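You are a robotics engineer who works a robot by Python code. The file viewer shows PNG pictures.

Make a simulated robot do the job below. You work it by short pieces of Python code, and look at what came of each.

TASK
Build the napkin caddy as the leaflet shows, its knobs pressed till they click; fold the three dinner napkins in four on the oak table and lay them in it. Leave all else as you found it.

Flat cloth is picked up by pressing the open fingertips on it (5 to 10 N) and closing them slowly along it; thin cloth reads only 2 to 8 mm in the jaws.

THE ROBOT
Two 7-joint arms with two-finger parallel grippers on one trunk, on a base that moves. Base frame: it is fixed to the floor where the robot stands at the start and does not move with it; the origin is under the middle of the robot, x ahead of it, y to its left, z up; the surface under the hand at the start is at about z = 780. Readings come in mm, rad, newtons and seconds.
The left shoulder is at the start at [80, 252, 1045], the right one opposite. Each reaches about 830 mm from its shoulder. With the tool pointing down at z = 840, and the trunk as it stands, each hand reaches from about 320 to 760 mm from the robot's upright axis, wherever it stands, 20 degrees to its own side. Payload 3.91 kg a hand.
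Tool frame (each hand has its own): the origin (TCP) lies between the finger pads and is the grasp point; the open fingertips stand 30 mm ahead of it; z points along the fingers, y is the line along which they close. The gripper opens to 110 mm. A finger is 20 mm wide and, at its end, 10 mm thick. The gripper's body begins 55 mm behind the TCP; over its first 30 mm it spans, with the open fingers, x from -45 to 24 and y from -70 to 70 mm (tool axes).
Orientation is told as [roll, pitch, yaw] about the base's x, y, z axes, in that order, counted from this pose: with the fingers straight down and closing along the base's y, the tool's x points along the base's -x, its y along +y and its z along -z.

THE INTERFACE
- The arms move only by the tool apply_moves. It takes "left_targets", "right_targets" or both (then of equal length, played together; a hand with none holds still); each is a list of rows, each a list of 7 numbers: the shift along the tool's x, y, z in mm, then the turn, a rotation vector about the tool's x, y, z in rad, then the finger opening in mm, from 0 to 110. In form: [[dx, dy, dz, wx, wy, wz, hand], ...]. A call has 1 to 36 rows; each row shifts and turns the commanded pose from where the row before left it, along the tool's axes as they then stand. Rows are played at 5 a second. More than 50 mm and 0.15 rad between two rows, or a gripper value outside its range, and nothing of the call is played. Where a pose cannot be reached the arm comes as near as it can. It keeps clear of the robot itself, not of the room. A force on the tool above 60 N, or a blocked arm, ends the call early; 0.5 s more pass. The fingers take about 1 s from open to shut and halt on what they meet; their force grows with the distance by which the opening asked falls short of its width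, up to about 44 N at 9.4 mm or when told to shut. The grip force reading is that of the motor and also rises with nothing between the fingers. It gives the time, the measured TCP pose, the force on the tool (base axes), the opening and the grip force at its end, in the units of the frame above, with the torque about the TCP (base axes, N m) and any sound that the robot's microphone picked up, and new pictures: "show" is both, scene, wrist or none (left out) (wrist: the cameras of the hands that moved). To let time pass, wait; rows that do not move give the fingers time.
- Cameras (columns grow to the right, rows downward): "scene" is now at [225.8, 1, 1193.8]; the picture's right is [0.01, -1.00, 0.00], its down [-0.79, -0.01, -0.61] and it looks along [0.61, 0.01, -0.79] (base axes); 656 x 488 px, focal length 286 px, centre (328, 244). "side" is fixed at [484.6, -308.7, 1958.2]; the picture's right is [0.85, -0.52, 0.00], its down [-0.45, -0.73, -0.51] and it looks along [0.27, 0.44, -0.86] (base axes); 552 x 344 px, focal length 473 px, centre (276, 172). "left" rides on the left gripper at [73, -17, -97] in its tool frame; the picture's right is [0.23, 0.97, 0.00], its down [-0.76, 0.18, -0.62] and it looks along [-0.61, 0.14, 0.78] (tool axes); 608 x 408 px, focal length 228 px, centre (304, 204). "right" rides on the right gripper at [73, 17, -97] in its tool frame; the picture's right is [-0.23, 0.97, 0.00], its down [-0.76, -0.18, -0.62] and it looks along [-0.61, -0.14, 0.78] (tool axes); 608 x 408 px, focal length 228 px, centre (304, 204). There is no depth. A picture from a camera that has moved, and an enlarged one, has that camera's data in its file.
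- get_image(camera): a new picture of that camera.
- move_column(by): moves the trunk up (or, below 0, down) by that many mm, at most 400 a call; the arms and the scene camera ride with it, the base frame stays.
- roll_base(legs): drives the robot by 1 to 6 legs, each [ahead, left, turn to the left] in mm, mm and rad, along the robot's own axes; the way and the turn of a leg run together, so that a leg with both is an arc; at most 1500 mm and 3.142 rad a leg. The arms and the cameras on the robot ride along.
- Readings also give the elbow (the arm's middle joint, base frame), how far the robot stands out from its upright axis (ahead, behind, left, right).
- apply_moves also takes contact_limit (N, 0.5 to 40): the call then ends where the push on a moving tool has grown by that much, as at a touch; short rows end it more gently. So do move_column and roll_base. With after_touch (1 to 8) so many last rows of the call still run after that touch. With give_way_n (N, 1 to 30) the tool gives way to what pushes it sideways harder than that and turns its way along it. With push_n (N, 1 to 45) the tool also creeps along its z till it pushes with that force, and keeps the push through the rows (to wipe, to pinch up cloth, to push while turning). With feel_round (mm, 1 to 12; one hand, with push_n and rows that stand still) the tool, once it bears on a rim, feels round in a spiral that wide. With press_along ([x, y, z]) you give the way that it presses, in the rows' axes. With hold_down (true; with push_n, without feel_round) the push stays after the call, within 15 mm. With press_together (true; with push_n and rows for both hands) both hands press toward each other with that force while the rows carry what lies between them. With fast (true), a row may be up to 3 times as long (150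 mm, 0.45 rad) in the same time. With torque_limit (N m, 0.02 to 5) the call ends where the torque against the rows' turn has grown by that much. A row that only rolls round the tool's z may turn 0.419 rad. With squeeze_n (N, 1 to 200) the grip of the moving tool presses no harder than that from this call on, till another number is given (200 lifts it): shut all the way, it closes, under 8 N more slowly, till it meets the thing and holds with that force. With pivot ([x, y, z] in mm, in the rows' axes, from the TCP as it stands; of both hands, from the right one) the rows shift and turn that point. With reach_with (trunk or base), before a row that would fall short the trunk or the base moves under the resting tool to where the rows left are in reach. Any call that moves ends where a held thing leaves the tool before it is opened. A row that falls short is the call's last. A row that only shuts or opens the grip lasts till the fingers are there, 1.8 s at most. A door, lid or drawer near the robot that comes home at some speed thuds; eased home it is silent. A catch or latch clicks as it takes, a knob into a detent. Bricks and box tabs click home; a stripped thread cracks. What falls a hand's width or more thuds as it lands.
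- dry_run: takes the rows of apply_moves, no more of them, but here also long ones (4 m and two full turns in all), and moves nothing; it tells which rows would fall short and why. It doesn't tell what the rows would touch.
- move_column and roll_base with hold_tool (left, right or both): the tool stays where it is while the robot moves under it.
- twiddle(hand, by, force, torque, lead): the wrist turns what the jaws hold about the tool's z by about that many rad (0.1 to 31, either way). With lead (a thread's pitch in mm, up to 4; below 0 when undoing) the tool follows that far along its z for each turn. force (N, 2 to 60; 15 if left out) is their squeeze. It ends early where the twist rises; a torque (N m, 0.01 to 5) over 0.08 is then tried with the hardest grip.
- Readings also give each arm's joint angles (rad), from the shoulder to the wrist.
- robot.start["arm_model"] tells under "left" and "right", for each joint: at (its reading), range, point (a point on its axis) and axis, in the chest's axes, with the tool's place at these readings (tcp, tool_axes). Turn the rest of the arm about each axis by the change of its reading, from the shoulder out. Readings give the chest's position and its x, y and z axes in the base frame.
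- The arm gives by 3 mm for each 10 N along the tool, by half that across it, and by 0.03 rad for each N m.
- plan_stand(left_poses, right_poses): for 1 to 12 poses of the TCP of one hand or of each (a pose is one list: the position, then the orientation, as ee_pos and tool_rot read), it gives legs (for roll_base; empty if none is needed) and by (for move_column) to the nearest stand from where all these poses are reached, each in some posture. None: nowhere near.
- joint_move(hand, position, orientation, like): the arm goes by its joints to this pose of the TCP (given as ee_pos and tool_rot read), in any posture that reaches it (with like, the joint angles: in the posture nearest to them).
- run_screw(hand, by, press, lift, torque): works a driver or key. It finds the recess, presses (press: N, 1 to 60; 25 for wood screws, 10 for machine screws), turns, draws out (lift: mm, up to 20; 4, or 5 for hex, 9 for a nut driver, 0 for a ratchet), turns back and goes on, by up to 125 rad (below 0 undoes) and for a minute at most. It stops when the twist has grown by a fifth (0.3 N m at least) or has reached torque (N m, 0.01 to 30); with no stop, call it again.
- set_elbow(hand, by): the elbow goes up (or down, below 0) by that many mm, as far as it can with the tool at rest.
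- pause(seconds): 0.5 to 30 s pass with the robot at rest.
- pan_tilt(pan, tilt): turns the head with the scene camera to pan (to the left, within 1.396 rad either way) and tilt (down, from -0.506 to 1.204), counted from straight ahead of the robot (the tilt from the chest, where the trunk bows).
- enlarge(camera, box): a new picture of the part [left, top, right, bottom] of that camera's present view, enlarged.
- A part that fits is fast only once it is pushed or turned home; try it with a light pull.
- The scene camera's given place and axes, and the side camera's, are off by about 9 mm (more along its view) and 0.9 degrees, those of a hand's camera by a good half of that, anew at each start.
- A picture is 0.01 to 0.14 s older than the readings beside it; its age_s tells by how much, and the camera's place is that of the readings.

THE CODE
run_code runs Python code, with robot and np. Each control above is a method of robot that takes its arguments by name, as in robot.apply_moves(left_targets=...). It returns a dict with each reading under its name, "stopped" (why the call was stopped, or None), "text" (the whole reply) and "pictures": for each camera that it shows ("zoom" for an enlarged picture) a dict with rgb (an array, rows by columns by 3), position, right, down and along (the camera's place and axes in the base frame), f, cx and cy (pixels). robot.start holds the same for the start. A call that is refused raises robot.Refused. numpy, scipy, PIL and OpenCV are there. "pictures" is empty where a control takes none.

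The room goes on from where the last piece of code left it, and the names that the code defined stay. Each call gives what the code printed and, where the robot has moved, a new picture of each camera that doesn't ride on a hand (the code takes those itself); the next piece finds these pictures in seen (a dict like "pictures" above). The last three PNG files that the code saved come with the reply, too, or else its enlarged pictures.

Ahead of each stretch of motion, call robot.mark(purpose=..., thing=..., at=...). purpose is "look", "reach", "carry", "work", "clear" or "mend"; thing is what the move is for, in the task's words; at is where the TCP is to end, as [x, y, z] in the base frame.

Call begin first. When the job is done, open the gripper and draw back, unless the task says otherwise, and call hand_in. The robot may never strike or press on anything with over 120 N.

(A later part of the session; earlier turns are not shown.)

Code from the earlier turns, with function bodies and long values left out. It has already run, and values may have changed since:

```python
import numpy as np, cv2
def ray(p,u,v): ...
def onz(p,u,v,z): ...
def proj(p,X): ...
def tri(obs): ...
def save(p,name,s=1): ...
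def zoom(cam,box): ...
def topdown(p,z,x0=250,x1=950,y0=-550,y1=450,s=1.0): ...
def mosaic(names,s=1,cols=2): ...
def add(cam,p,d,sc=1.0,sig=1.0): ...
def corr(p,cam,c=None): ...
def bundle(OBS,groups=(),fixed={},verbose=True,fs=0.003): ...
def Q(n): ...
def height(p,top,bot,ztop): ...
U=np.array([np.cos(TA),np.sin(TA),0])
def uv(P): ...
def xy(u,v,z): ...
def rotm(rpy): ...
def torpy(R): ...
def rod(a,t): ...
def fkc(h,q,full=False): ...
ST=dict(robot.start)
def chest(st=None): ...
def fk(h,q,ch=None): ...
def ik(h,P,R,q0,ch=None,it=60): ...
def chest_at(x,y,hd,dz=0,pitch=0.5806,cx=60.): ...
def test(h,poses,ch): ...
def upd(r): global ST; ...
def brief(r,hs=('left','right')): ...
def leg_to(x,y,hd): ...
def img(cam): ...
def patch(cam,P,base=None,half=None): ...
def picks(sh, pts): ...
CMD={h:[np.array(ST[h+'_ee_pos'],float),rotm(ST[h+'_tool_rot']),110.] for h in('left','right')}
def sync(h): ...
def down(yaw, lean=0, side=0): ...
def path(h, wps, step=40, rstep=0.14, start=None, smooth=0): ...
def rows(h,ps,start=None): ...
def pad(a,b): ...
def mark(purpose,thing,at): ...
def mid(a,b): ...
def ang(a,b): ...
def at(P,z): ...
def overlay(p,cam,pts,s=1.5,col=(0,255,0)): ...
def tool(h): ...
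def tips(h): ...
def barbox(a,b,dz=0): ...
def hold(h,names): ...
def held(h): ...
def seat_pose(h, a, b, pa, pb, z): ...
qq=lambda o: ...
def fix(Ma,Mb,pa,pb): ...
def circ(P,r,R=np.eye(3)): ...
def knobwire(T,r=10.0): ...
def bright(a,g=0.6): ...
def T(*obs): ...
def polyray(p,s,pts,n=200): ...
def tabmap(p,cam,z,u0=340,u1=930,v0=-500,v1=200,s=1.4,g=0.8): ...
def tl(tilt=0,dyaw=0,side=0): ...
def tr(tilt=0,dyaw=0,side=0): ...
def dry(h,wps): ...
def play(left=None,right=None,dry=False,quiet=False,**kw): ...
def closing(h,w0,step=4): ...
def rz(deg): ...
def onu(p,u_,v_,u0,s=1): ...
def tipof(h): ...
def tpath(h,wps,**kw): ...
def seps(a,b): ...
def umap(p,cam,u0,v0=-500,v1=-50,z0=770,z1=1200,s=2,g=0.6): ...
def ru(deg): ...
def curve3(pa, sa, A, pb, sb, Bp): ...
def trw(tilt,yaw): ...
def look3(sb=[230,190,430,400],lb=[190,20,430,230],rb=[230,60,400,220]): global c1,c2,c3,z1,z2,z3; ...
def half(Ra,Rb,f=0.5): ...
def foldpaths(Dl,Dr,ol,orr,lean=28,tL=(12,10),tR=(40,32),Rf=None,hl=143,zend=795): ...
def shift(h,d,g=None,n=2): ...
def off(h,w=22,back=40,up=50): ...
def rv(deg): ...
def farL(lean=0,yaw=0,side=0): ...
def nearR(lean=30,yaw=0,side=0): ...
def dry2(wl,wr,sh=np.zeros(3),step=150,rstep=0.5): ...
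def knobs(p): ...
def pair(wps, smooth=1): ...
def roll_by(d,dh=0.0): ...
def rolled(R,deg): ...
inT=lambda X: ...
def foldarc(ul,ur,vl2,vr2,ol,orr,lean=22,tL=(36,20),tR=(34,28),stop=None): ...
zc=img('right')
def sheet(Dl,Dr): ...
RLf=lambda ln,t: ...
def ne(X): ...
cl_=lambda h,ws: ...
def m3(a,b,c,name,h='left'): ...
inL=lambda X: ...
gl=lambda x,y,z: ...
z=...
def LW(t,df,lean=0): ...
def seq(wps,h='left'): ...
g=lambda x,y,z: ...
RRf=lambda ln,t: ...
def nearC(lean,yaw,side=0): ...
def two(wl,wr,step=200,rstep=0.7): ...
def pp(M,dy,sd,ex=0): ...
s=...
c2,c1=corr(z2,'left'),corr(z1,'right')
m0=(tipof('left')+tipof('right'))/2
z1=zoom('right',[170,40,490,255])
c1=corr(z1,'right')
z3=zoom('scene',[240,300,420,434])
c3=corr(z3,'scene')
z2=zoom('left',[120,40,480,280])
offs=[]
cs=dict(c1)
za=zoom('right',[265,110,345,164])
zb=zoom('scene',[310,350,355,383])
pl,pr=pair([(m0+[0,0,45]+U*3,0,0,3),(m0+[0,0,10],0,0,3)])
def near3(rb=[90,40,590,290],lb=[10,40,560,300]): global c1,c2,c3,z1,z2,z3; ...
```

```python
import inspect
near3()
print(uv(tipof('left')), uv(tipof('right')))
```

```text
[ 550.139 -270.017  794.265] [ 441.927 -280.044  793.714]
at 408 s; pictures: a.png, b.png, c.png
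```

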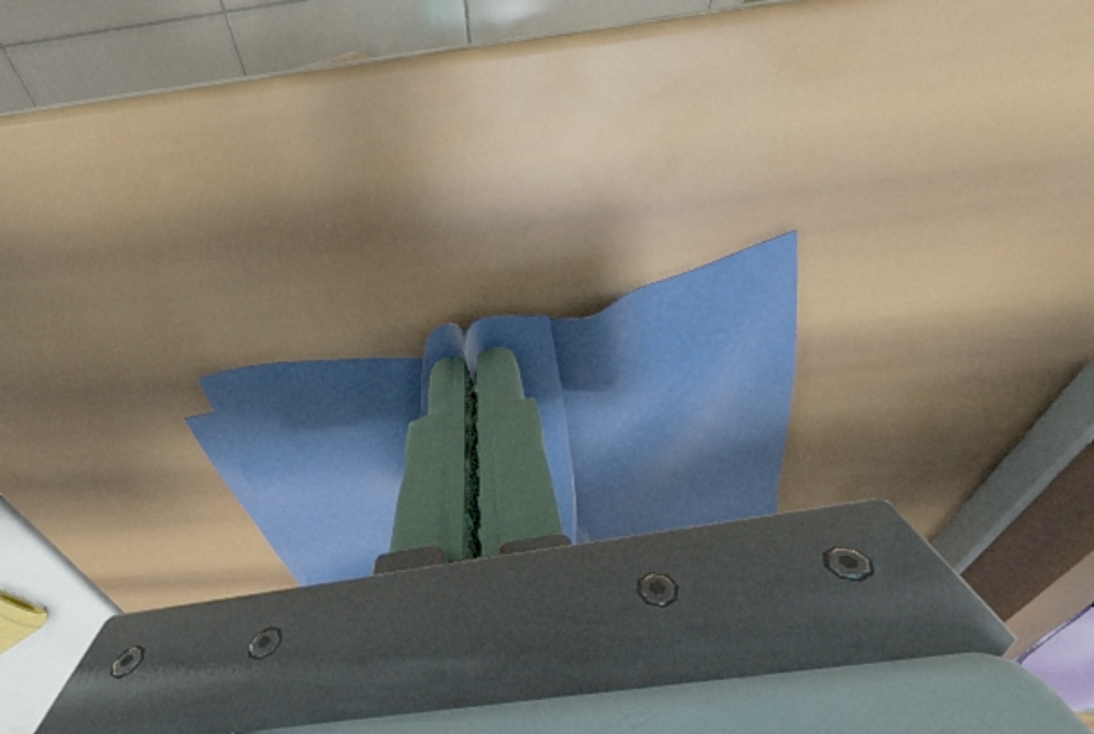

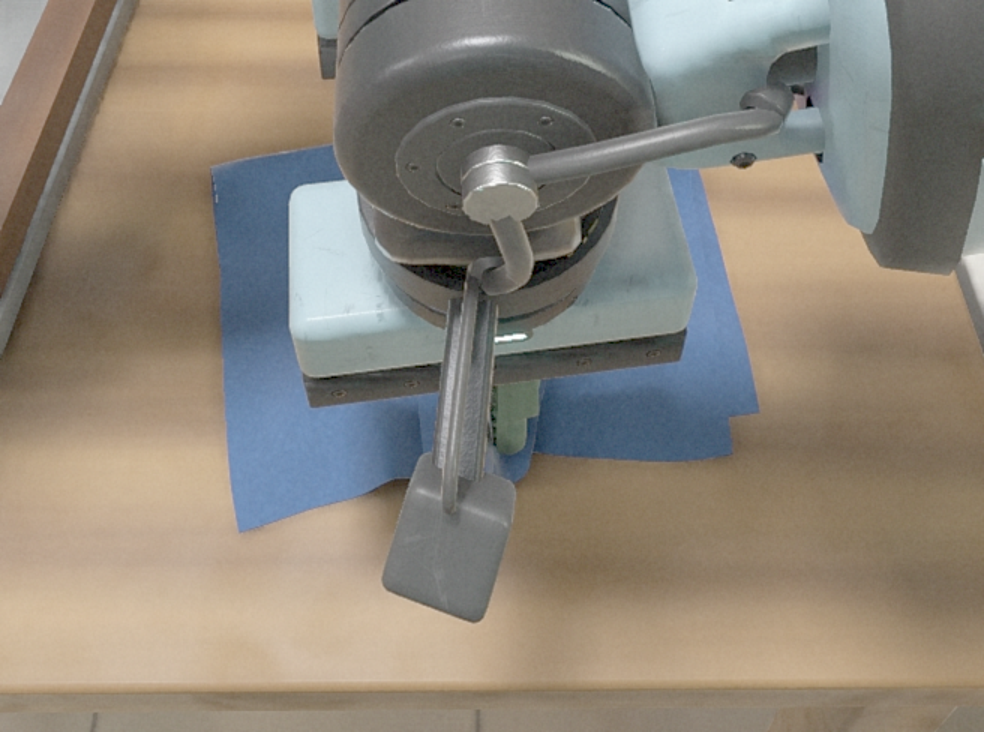

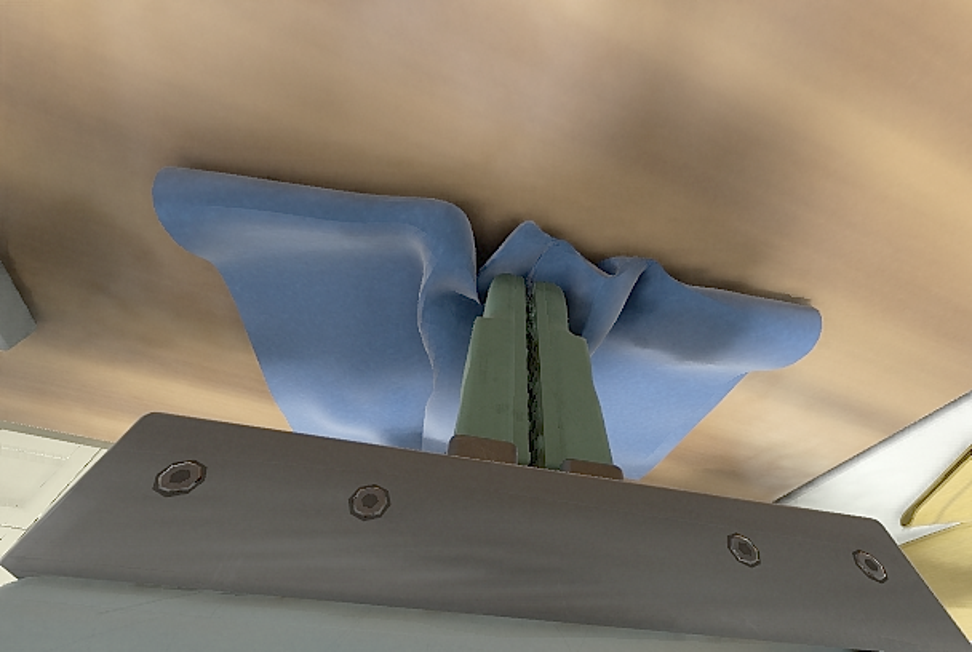

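```python
import time as _t
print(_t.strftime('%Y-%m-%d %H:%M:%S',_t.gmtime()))
s=robot.get_image('scene')['pictures']['scene']; save(bright(s,0.6),'a.png',1.6)
z=zoom('side',[120,40,460,300]); save(bright(z,0.6),'b.png',1.4)
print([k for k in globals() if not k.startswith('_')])
```

```text
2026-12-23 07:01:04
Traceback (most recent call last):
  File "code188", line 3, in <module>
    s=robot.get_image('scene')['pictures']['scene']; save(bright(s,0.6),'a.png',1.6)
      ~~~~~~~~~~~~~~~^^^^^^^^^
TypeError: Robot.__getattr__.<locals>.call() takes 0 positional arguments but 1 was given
at 408 s; pictures: none, as the robot has not moved
```

```python
s=robot.get_image(camera='scene')['pictures']['scene']; save(bright(s,0.6),'a.png',1.6)
z=zoom('side',[120,40,460,300]); save(bright(z,0.6),'b.png',1.4)
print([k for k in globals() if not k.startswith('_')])
```

```text
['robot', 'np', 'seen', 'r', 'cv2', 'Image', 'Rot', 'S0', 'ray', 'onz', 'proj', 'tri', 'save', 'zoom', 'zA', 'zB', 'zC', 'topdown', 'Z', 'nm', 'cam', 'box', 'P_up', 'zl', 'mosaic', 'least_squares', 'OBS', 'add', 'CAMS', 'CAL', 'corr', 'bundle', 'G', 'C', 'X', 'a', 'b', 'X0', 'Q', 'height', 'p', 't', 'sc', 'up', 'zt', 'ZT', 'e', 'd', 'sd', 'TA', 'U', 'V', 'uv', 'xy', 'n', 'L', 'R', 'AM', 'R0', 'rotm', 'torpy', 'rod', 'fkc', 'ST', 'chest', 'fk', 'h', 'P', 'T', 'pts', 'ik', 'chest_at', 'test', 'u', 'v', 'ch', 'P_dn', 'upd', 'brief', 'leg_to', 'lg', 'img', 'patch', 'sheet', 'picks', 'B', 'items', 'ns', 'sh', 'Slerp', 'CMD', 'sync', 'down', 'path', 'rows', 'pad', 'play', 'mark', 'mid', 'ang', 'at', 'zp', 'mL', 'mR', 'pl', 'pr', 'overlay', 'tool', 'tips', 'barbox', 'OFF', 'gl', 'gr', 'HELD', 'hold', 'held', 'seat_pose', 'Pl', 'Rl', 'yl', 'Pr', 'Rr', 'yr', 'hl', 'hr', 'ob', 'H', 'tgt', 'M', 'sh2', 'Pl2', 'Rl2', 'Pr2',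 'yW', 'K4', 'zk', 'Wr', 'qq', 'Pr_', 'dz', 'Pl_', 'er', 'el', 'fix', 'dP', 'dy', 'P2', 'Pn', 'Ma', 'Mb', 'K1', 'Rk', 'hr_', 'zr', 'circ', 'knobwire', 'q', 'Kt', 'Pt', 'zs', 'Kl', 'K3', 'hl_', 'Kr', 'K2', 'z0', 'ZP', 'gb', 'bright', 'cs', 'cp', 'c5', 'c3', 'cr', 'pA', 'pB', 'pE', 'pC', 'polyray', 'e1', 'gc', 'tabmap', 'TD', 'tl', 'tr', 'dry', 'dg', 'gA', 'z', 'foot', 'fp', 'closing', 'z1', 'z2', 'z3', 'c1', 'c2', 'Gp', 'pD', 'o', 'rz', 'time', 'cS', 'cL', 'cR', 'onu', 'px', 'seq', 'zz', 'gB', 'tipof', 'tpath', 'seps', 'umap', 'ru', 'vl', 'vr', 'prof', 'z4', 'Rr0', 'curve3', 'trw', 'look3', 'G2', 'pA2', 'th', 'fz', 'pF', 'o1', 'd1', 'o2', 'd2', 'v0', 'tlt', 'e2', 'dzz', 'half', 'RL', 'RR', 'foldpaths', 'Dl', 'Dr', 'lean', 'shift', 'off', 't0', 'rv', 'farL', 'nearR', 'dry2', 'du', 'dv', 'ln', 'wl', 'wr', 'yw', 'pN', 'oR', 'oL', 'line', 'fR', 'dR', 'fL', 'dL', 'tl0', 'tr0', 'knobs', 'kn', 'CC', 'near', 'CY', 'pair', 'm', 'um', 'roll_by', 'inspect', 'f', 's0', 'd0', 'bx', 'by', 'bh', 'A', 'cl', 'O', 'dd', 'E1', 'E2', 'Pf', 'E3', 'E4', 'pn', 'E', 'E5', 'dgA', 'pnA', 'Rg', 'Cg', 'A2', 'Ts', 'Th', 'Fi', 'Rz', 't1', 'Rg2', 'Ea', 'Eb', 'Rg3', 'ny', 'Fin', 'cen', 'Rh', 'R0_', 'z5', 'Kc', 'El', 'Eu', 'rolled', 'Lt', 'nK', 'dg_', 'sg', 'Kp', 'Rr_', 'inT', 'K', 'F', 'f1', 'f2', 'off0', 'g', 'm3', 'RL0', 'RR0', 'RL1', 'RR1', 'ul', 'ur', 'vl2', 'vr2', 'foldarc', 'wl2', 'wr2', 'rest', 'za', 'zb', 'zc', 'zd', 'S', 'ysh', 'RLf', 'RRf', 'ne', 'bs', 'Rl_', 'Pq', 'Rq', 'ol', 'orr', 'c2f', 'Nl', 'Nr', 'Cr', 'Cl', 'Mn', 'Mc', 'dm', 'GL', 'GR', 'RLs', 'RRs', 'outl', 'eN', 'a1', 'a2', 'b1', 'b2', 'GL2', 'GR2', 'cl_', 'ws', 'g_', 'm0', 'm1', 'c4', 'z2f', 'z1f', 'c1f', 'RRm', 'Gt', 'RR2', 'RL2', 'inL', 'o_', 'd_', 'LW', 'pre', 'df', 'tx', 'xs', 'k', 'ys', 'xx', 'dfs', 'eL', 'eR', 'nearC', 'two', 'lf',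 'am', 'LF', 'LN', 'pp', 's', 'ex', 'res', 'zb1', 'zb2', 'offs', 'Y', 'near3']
at 408 s; pictures: a.png, b.png
```

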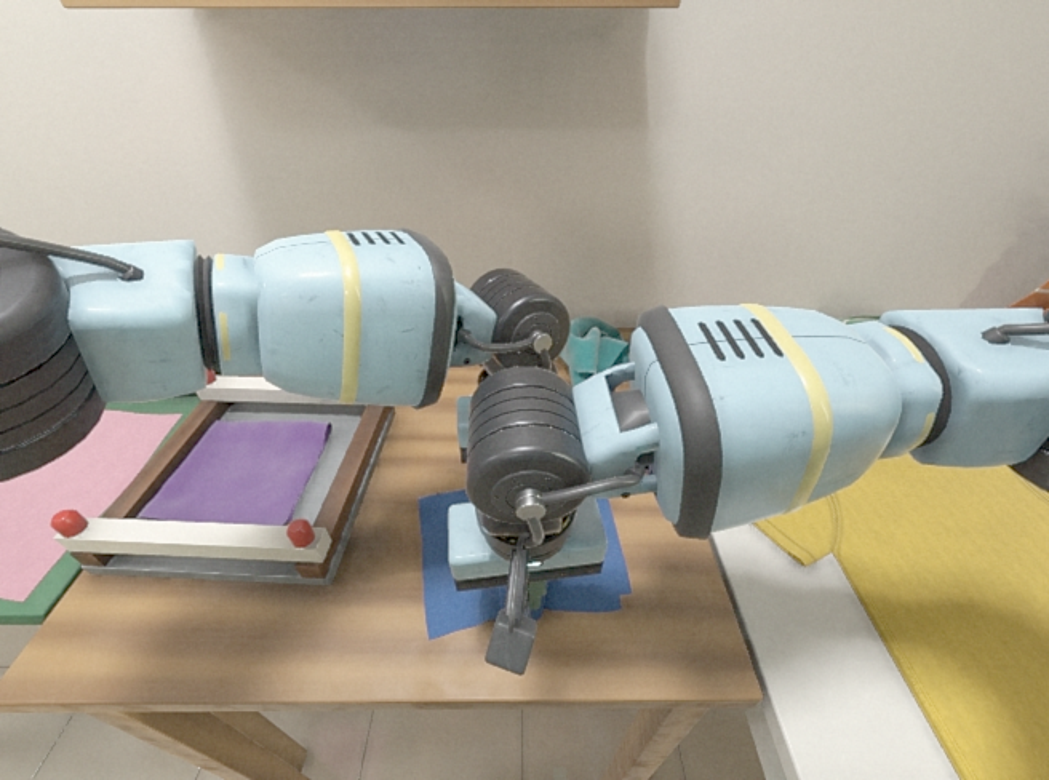

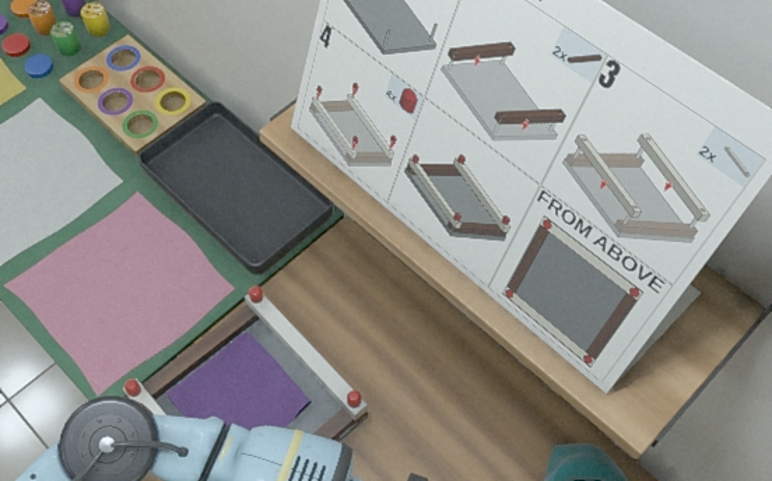

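```python
print({k:ST[k] for k in ST if 'grip' in k or 'open' in k or 'force' in k})
mark('mend','blue napkin',CMD['right'][0]+[0,0,-9])
def low(h,dz,ws):
    P,R,_=CMD[h]; n=len(ws)
    return [[P+np.array([0,0,dz*min(1,(k+1)/2)]),R.copy(),float(w)] for k,w in enumerate(ws)]
ws=[0,0,0,12,20,28,36,44,52,60,68,76,84,92,100,110,110]
r=play(low('left',-3,ws),low('right',-6,ws),push_n=3)
print(uv(tipof('left')), uv(tipof('right')))
near3([20,20,608,300],[0,20,608,300])
```

```text
{'left_contact_force': [-0.6, -0.3, 2.4], 'left_grip_width': 1.7, 'left_gripper_force': 43.9, 'right_contact_force': [0.1, 0.1, 0.6], 'right_grip_width': 2.0, 'right_gripper_force': 43.7, 'left_mean force': [-0.24, -0.29, 7.36], 'right_mean force': [0.49, 0.42, 7.47]}
t 412.2 stopped: None
left [597.0, -147.1, 815.6] [-0.001, -0.106, -2.813] F [-0.5, 0.4, 2.9] T [-0.15, -0.07, -0.02] w 109.8 gf 0.1 q [ 2.3   0.11 -1.93  1.3  -1.23  1.32  1.21]
right [490.3, -182.0, 813.0] [0.002, -0.03, 0.337] F [0.6, -0.2, 2.0] T [0.03, 0.0, 0.0] w 109.8 gf 0.1 q [ 2.2   0.27 -1.75  1.88 -1.61  1.39 -1.65]
{'left_mean force': [-0.56, 0.44, 2.31], 'right_mean force': [0.4, -0.27, 2.97], "left joints allow a turn about the tool's z of": [4.189, -2.094], "right joints allow a turn about the tool's z of": [4.712, -1.222]}
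[ 549.552 -269.891  785.765] [ 441.912 -281.064  783.014]
at 412 s; pictures: scene, side, a.png, b.png, c.png
```

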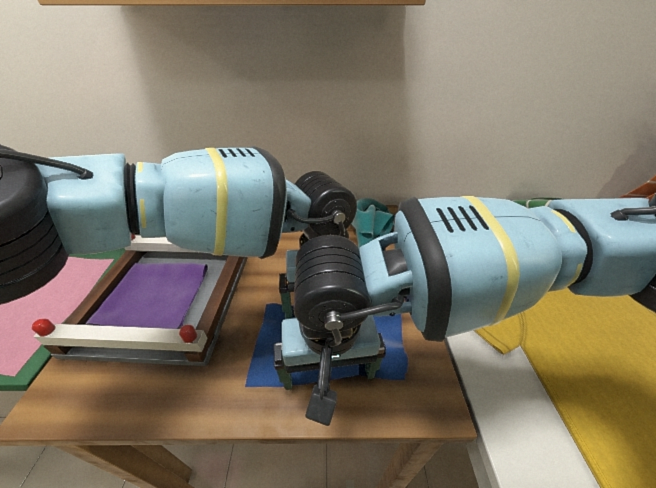

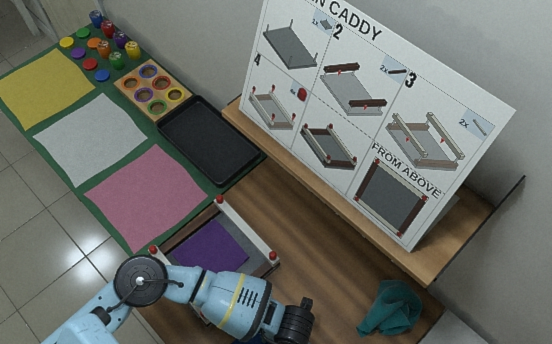

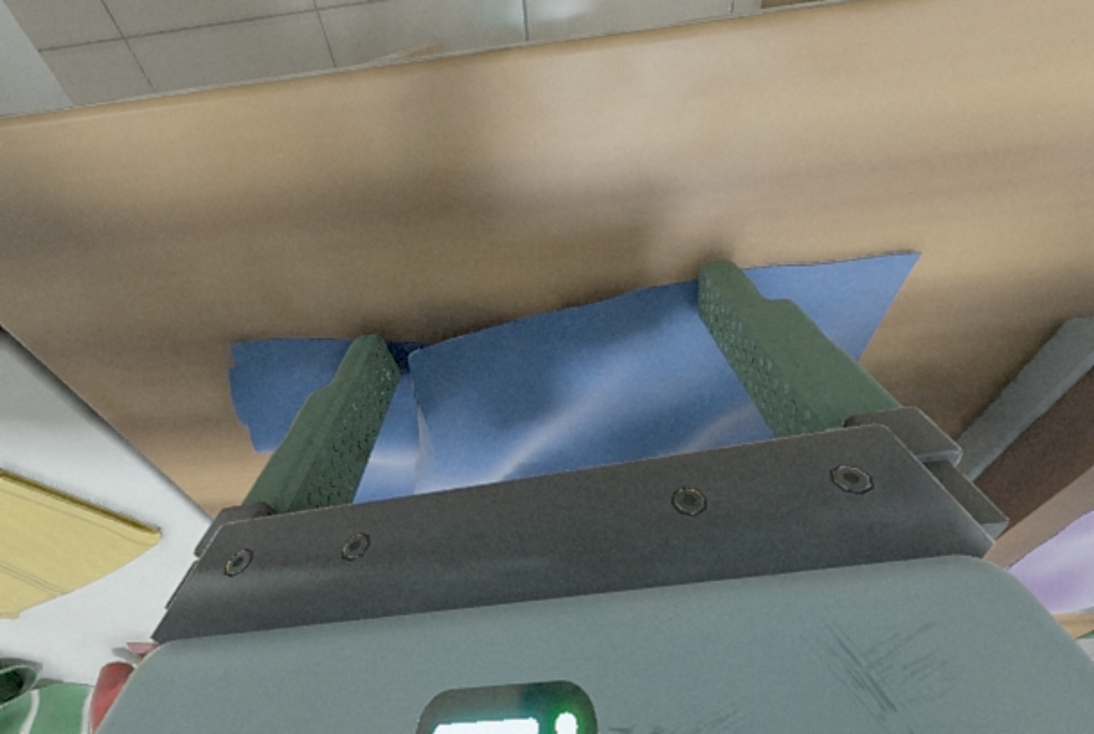

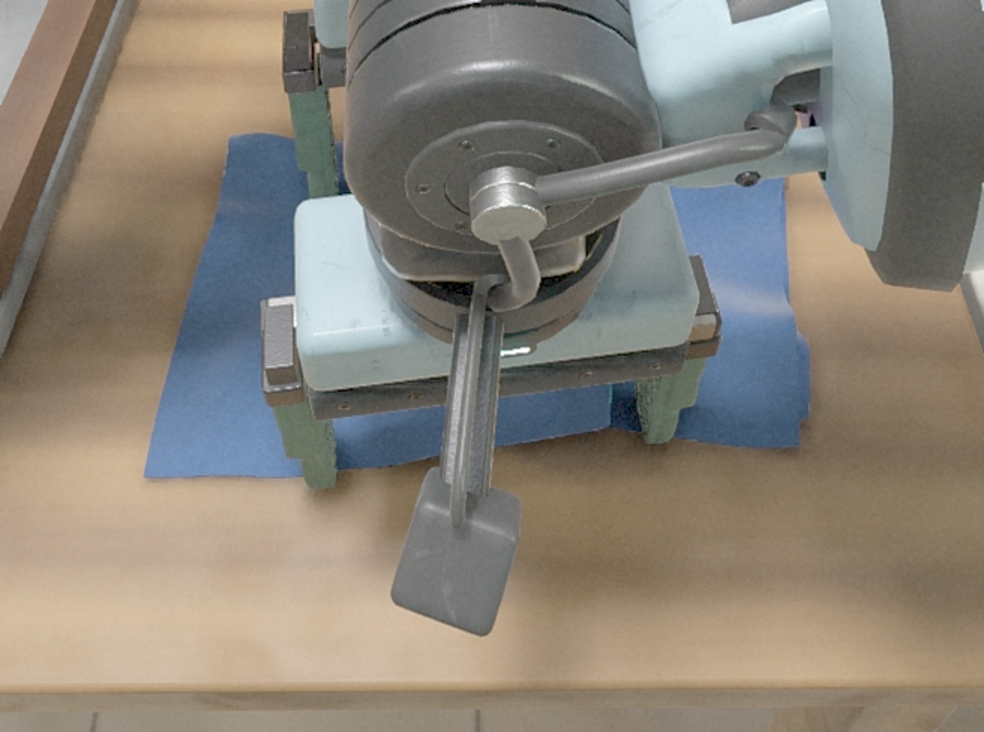

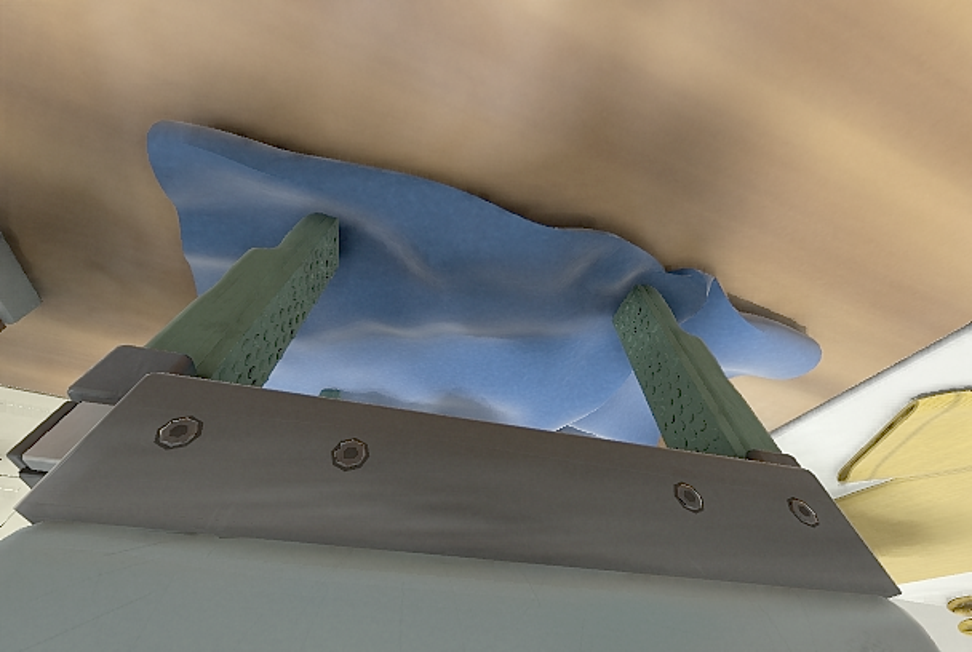

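```python
def P1(px,z=785): return uv(onz(c1,[px[0]/1.8,px[1]/1.8],z)).round(0)
def P3(px,z=785): return uv(onz(c3,[px[0]/1.5,px[1]/1.5],z)).round(0)
def P2_(px,z=788): return uv(onz(c2,[px[0]/1.6,px[1]/1.6],z)).round(0)
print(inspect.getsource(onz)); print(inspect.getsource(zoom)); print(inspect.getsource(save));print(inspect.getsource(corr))
for p in [(920,252),(410,355),(231,346),(230,372),(254,451),(720,270),(370,345),(430,343)]: print('right',p,P1(p))
for p in [(145,476),(229,138),(800,447),(810,410),(800,337),(612,427),(785,182),(320,485),(658,440)]: print('scene',p,P3(p))
for p in [(150,130),(820,350),(712,278),(665,270),(550,228),(320,218),(640,292),(562,428)]: print('left',p,P2_(p))
za=zoom('scene',[330,300,420,400]); save(bright(za,0.5),'a.png',1.5)
zb=zoom('right',[110,170,300,290]); save(bright(zb,0.5),'b.png',1.5)
zc=zoom('left',[300,130,540,300]); save(bright(zc,0.6),'c.png',1.5)
```

```text
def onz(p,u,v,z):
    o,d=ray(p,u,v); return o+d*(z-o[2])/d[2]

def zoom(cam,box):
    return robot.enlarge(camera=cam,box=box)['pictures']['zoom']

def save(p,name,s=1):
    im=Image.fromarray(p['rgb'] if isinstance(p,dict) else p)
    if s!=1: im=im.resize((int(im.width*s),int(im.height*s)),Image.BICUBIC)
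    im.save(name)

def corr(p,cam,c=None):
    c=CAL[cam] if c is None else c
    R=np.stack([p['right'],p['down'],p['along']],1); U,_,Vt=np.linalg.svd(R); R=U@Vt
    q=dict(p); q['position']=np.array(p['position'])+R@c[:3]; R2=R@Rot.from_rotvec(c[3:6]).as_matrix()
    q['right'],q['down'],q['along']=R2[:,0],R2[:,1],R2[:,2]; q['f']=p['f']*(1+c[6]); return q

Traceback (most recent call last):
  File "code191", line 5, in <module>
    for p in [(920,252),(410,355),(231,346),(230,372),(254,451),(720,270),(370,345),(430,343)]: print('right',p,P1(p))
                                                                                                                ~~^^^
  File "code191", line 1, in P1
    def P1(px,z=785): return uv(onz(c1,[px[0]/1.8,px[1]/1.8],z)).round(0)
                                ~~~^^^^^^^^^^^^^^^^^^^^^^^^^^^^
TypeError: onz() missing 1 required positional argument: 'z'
at 412 s; pictures: none, as the robot has not moved
```

```python
def P1(px,z=785,s=1.8): return uv(onz(c1,px[0]/s,px[1]/s,z)).round(0)
def P3(px,z=785,s=1.5): return uv(onz(c3,px[0]/s,px[1]/s,z)).round(0)
def P2_(px,z=788,s=1.6): return uv(onz(c2,px[0]/s,px[1]/s,z)).round(0)
for p in [(920,252),(410,355),(231,346),(230,372),(254,451),(720,270),(370,345),(430,343)]: print('right',p,P1(p))
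for p in [(145,476),(229,138),(800,447),(810,410),(800,337),(612,427),(785,182),(320,485),(658,440)]: print('scene',p,P3(p))
for p in [(150,130),(820,350),(712,278),(665,270),(550,228),(320,218),(640,292),(562,428)]: print('left',p,P2_(p))
za=zoom('scene',[330,300,420,400]); save(bright(za,0.5),'a.png',1.5)
zb=zoom('right',[110,170,300,290]); save(bright(zb,0.5),'b.png',1.5)
zc=zoom('left',[300,130,540,300]); save(bright(zc,0.6),'c.png',1.5)
```

```text
right (920, 252) [ 429. -155.  785.]
right (410, 355) [ 450. -323.  785.]
right (231, 346) [ 438. -386.  785.]
right (230, 372) [ 450. -393.  785.]
right (254, 451) [ 494. -408.  785.]
right (720, 270) [ 428. -216.  785.]
right (370, 345) [ 444. -336.  785.]
right (430, 343) [ 445. -315.  785.]
scene (145, 476) [ 429. -155.  785.]
scene (229, 138) [ 576. -161.  785.]
scene (800, 447) [ 439. -388.  785.]
scene (810, 410) [ 452. -394.  785.]
scene (800, 337) [ 481. -397.  785.]
scene (612, 427) [ 446. -321.  785.]
scene (785, 182) [ 552. -405.  785.]
scene (320, 485) [ 426. -217.  785.]
scene (658, 440) [ 442. -337.  785.]
left (150, 130) [ 565. -161.  788.]
left (820, 350) [ 567. -419.  788.]
left (712, 278) [ 581. -347.  788.]
left (665, 270) [ 578. -329.  788.]
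left (550, 228) [ 578. -282.  788.]
left (320, 218) [ 554. -208.  788.]
left (640, 292) [ 566. -326.  788.]
left (562, 428) [ 466. -347.  788.]
at 412 s; pictures: a.png, b.png, c.png
```

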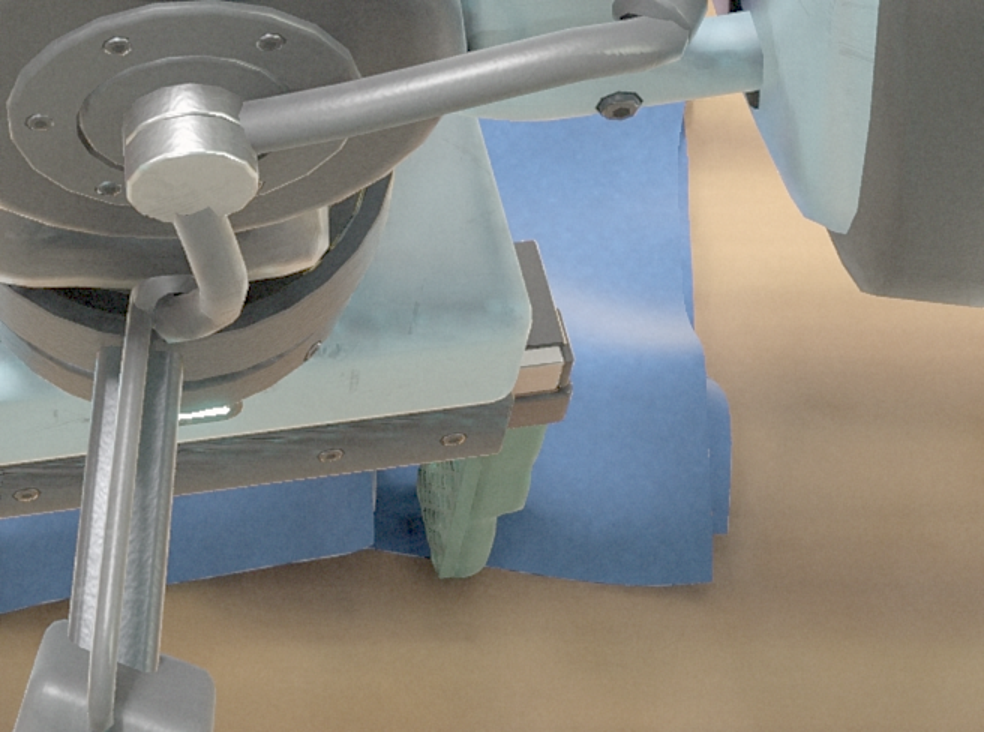

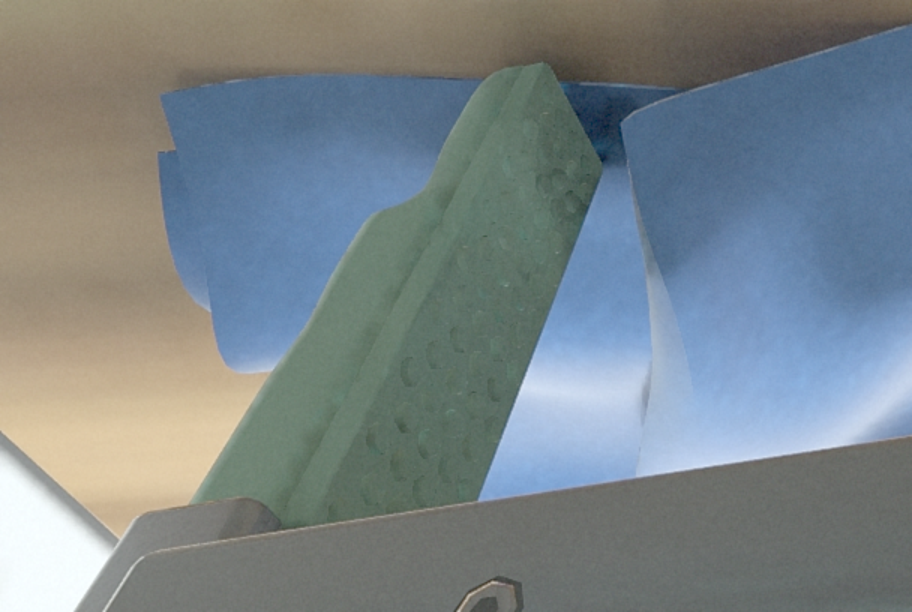

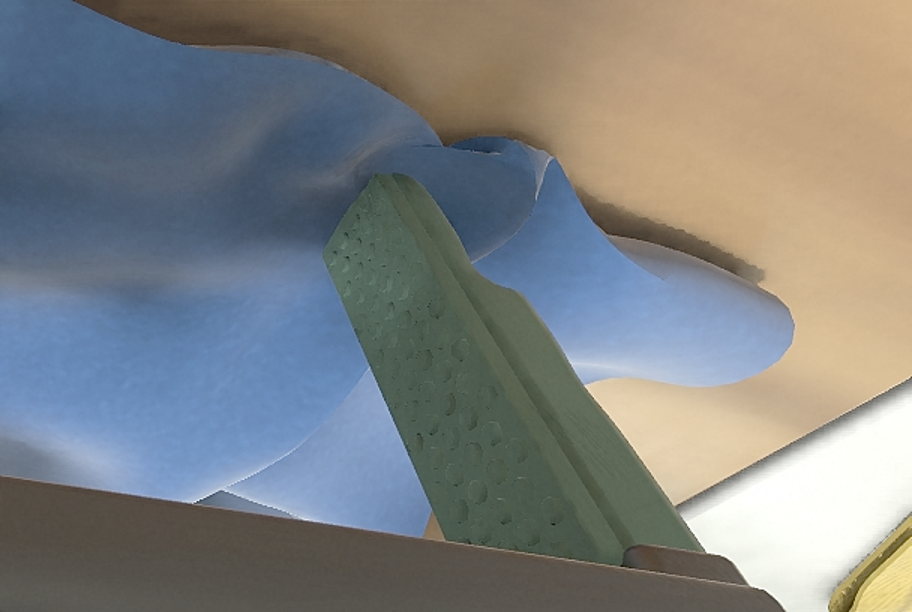

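```python
Rl_,Rq=farL(-6,6.7),nearC(2,4)
tl_,tq=tipof('left'),tipof('right')
pl=tpath('left',[(tl_+[0,0,18],None,110,-1),(xy(559,-322,808),Rl_,56,-3),(xy(561,-329,791),Rl_,56,-2)])
pr=tpath('right',[(tq+[0,0,18],None,110,-1),(xy(452,-304,805),Rq,56,-3),(xy(454,-308,789),Rq,56,-2)])
play(pl,pr,dry=True)
```

```text
6 rows every row is in reach
at 412 s; pictures: scene, side
```

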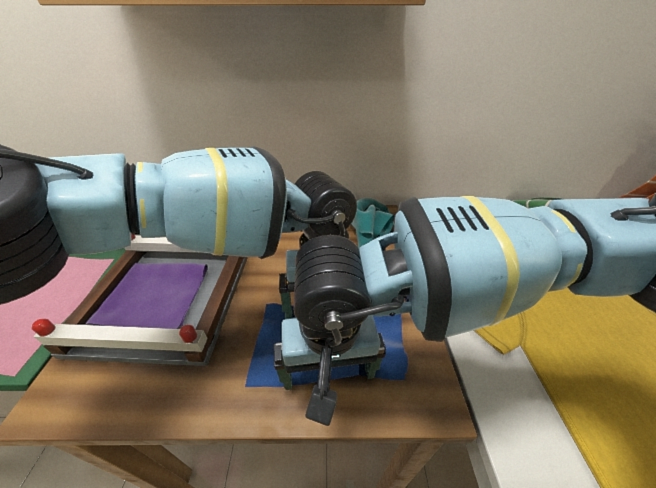

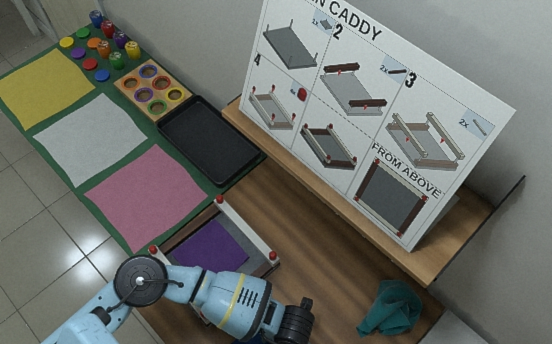

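```python
pl=tpath('left',[(tl_+[0,0,18],None,110,-1),(xy(559,-325,809),Rl_,56,-3),(xy(560,-332,797),Rl_,56,-2)])
pr=tpath('right',[(tq+[0,0,18],None,110,-1),(xy(452,-307,806),Rq,56,-3),(xy(453,-312,794),Rq,56,-2)])
mark('mend','blue napkin',pr[-1][0])
r=play(pl,pr)
near3([20,20,608,300],[0,20,608,300])
```

```text
t 413.9 stopped: None
left [620.2, -205.4, 824.9] [-0.007, -0.108, -2.812] F [-0.1, 0.2, 0.0] T [-0.02, -0.01, 0.01] w 56.1 gf 0.1 q [ 2.26 -0.09 -1.9   1.04 -1.2   1.39  1.17]
right [507.8, -210.0, 823.4] [0.002, -0.03, 0.282] F [-0.2, 0.1, 0.2] T [-0.03, -0.02, 0.0] w 55.8 gf 0.0 q [ 2.21  0.36 -1.74  1.92 -1.6   1.41 -1.65]
{"left joints allow a turn about the tool's z of": [4.189, -1.92], "right joints allow a turn about the tool's z of": [4.712, -1.222]}
at 414 s; pictures: scene, side, a.png, b.png, c.png
```

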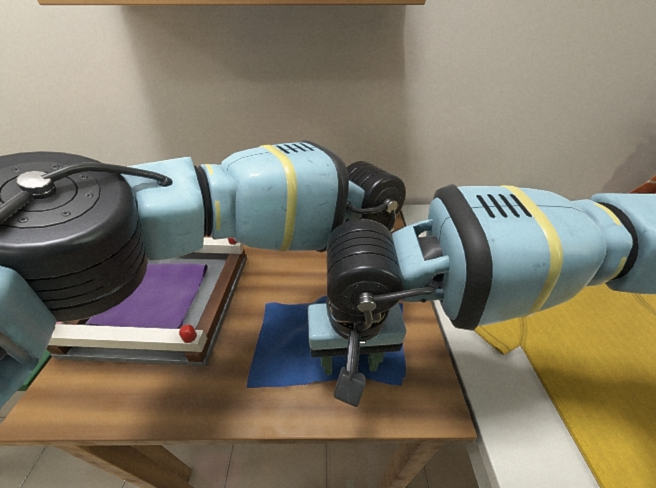

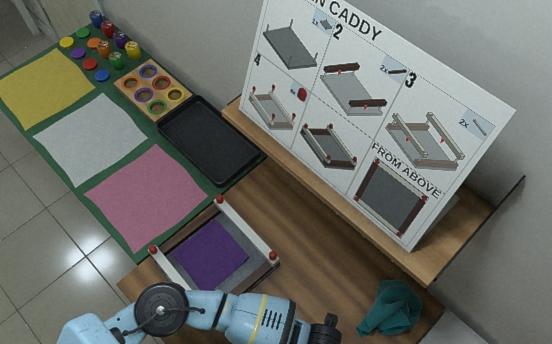

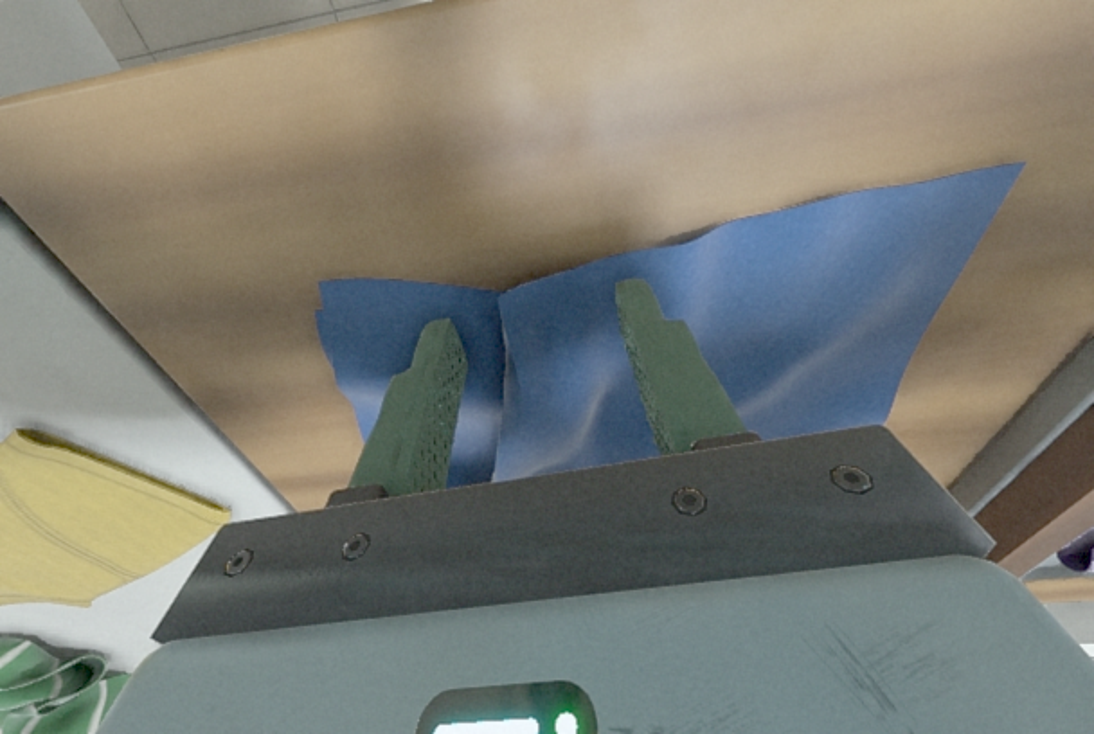

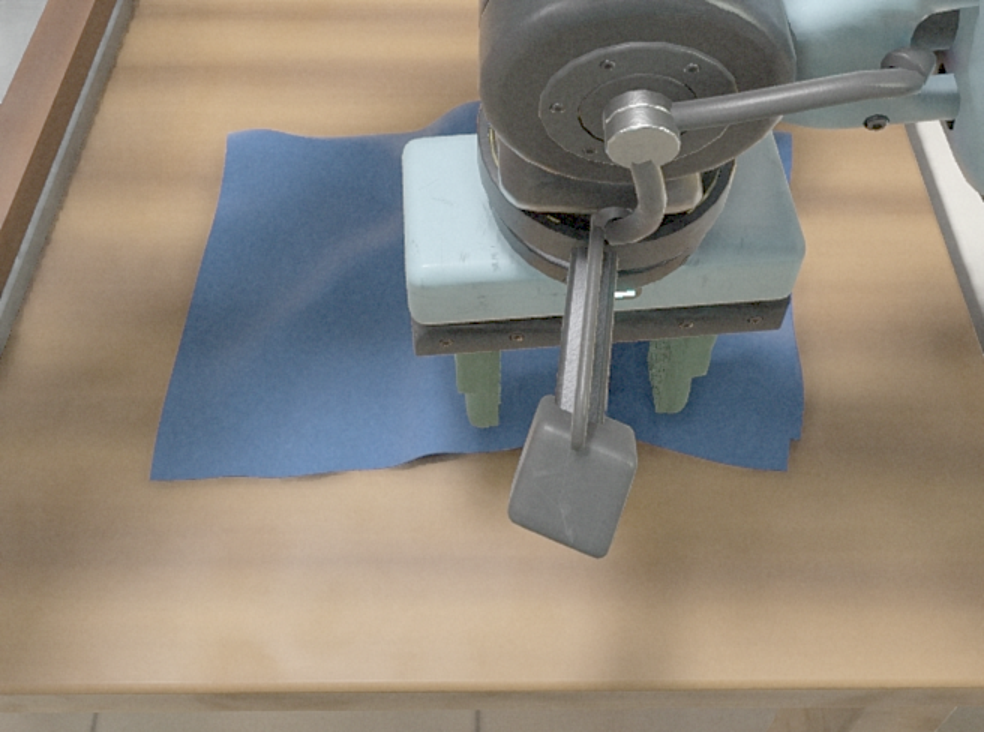

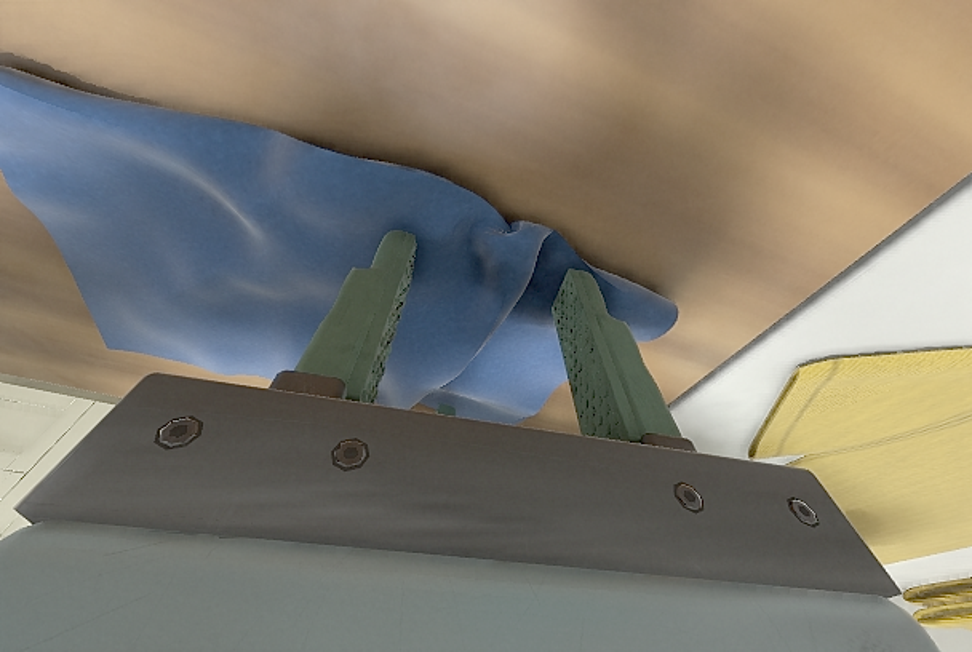

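```python
mark('mend','blue napkin',CMD['right'][0]+[0,0,-9])
wl_=[56,56,56,56,62,68,74,80,86,92,98,102,102]; wr_=[56,56,56,56,63,70,77,84,91,98,105,110,110]
r=play(low('left',-9,wl_),low('right',-8,wr_),push_n=3)
print(uv(tipof('left')), uv(tipof('right')))
near3([20,20,608,300],[0,20,608,300])
```

```text
t 416.8 stopped: None
left [620.0, -204.7, 814.2] [0.0, -0.105, -2.812] F [-0.7, 1.1, 2.4] T [-0.09, -0.02, 0.0] w 101.3 gf 0.1 q [ 2.25 -0.08 -1.9   1.05 -1.21  1.37  1.18]
right [507.5, -209.8, 813.3] [0.0, -0.035, 0.279] F [0.5, -0.5, 3.1] T [0.03, -0.01, -0.02] w 109.8 gf 0.0 q [ 2.2   0.36 -1.75  1.92 -1.62  1.4  -1.64]
{'left_mean force': [-0.32, 0.52, 2.73], 'right_mean force': [0.27, -0.41, 2.9], "left joints allow a turn about the tool's z of": [4.189, -1.92], "right joints allow a turn about the tool's z of": [4.712, -1.222]}
[ 559.914 -330.973  784.364] [ 453.019 -311.842  783.318]
at 417 s; pictures: scene, side, a.png, b.png, c.png
```

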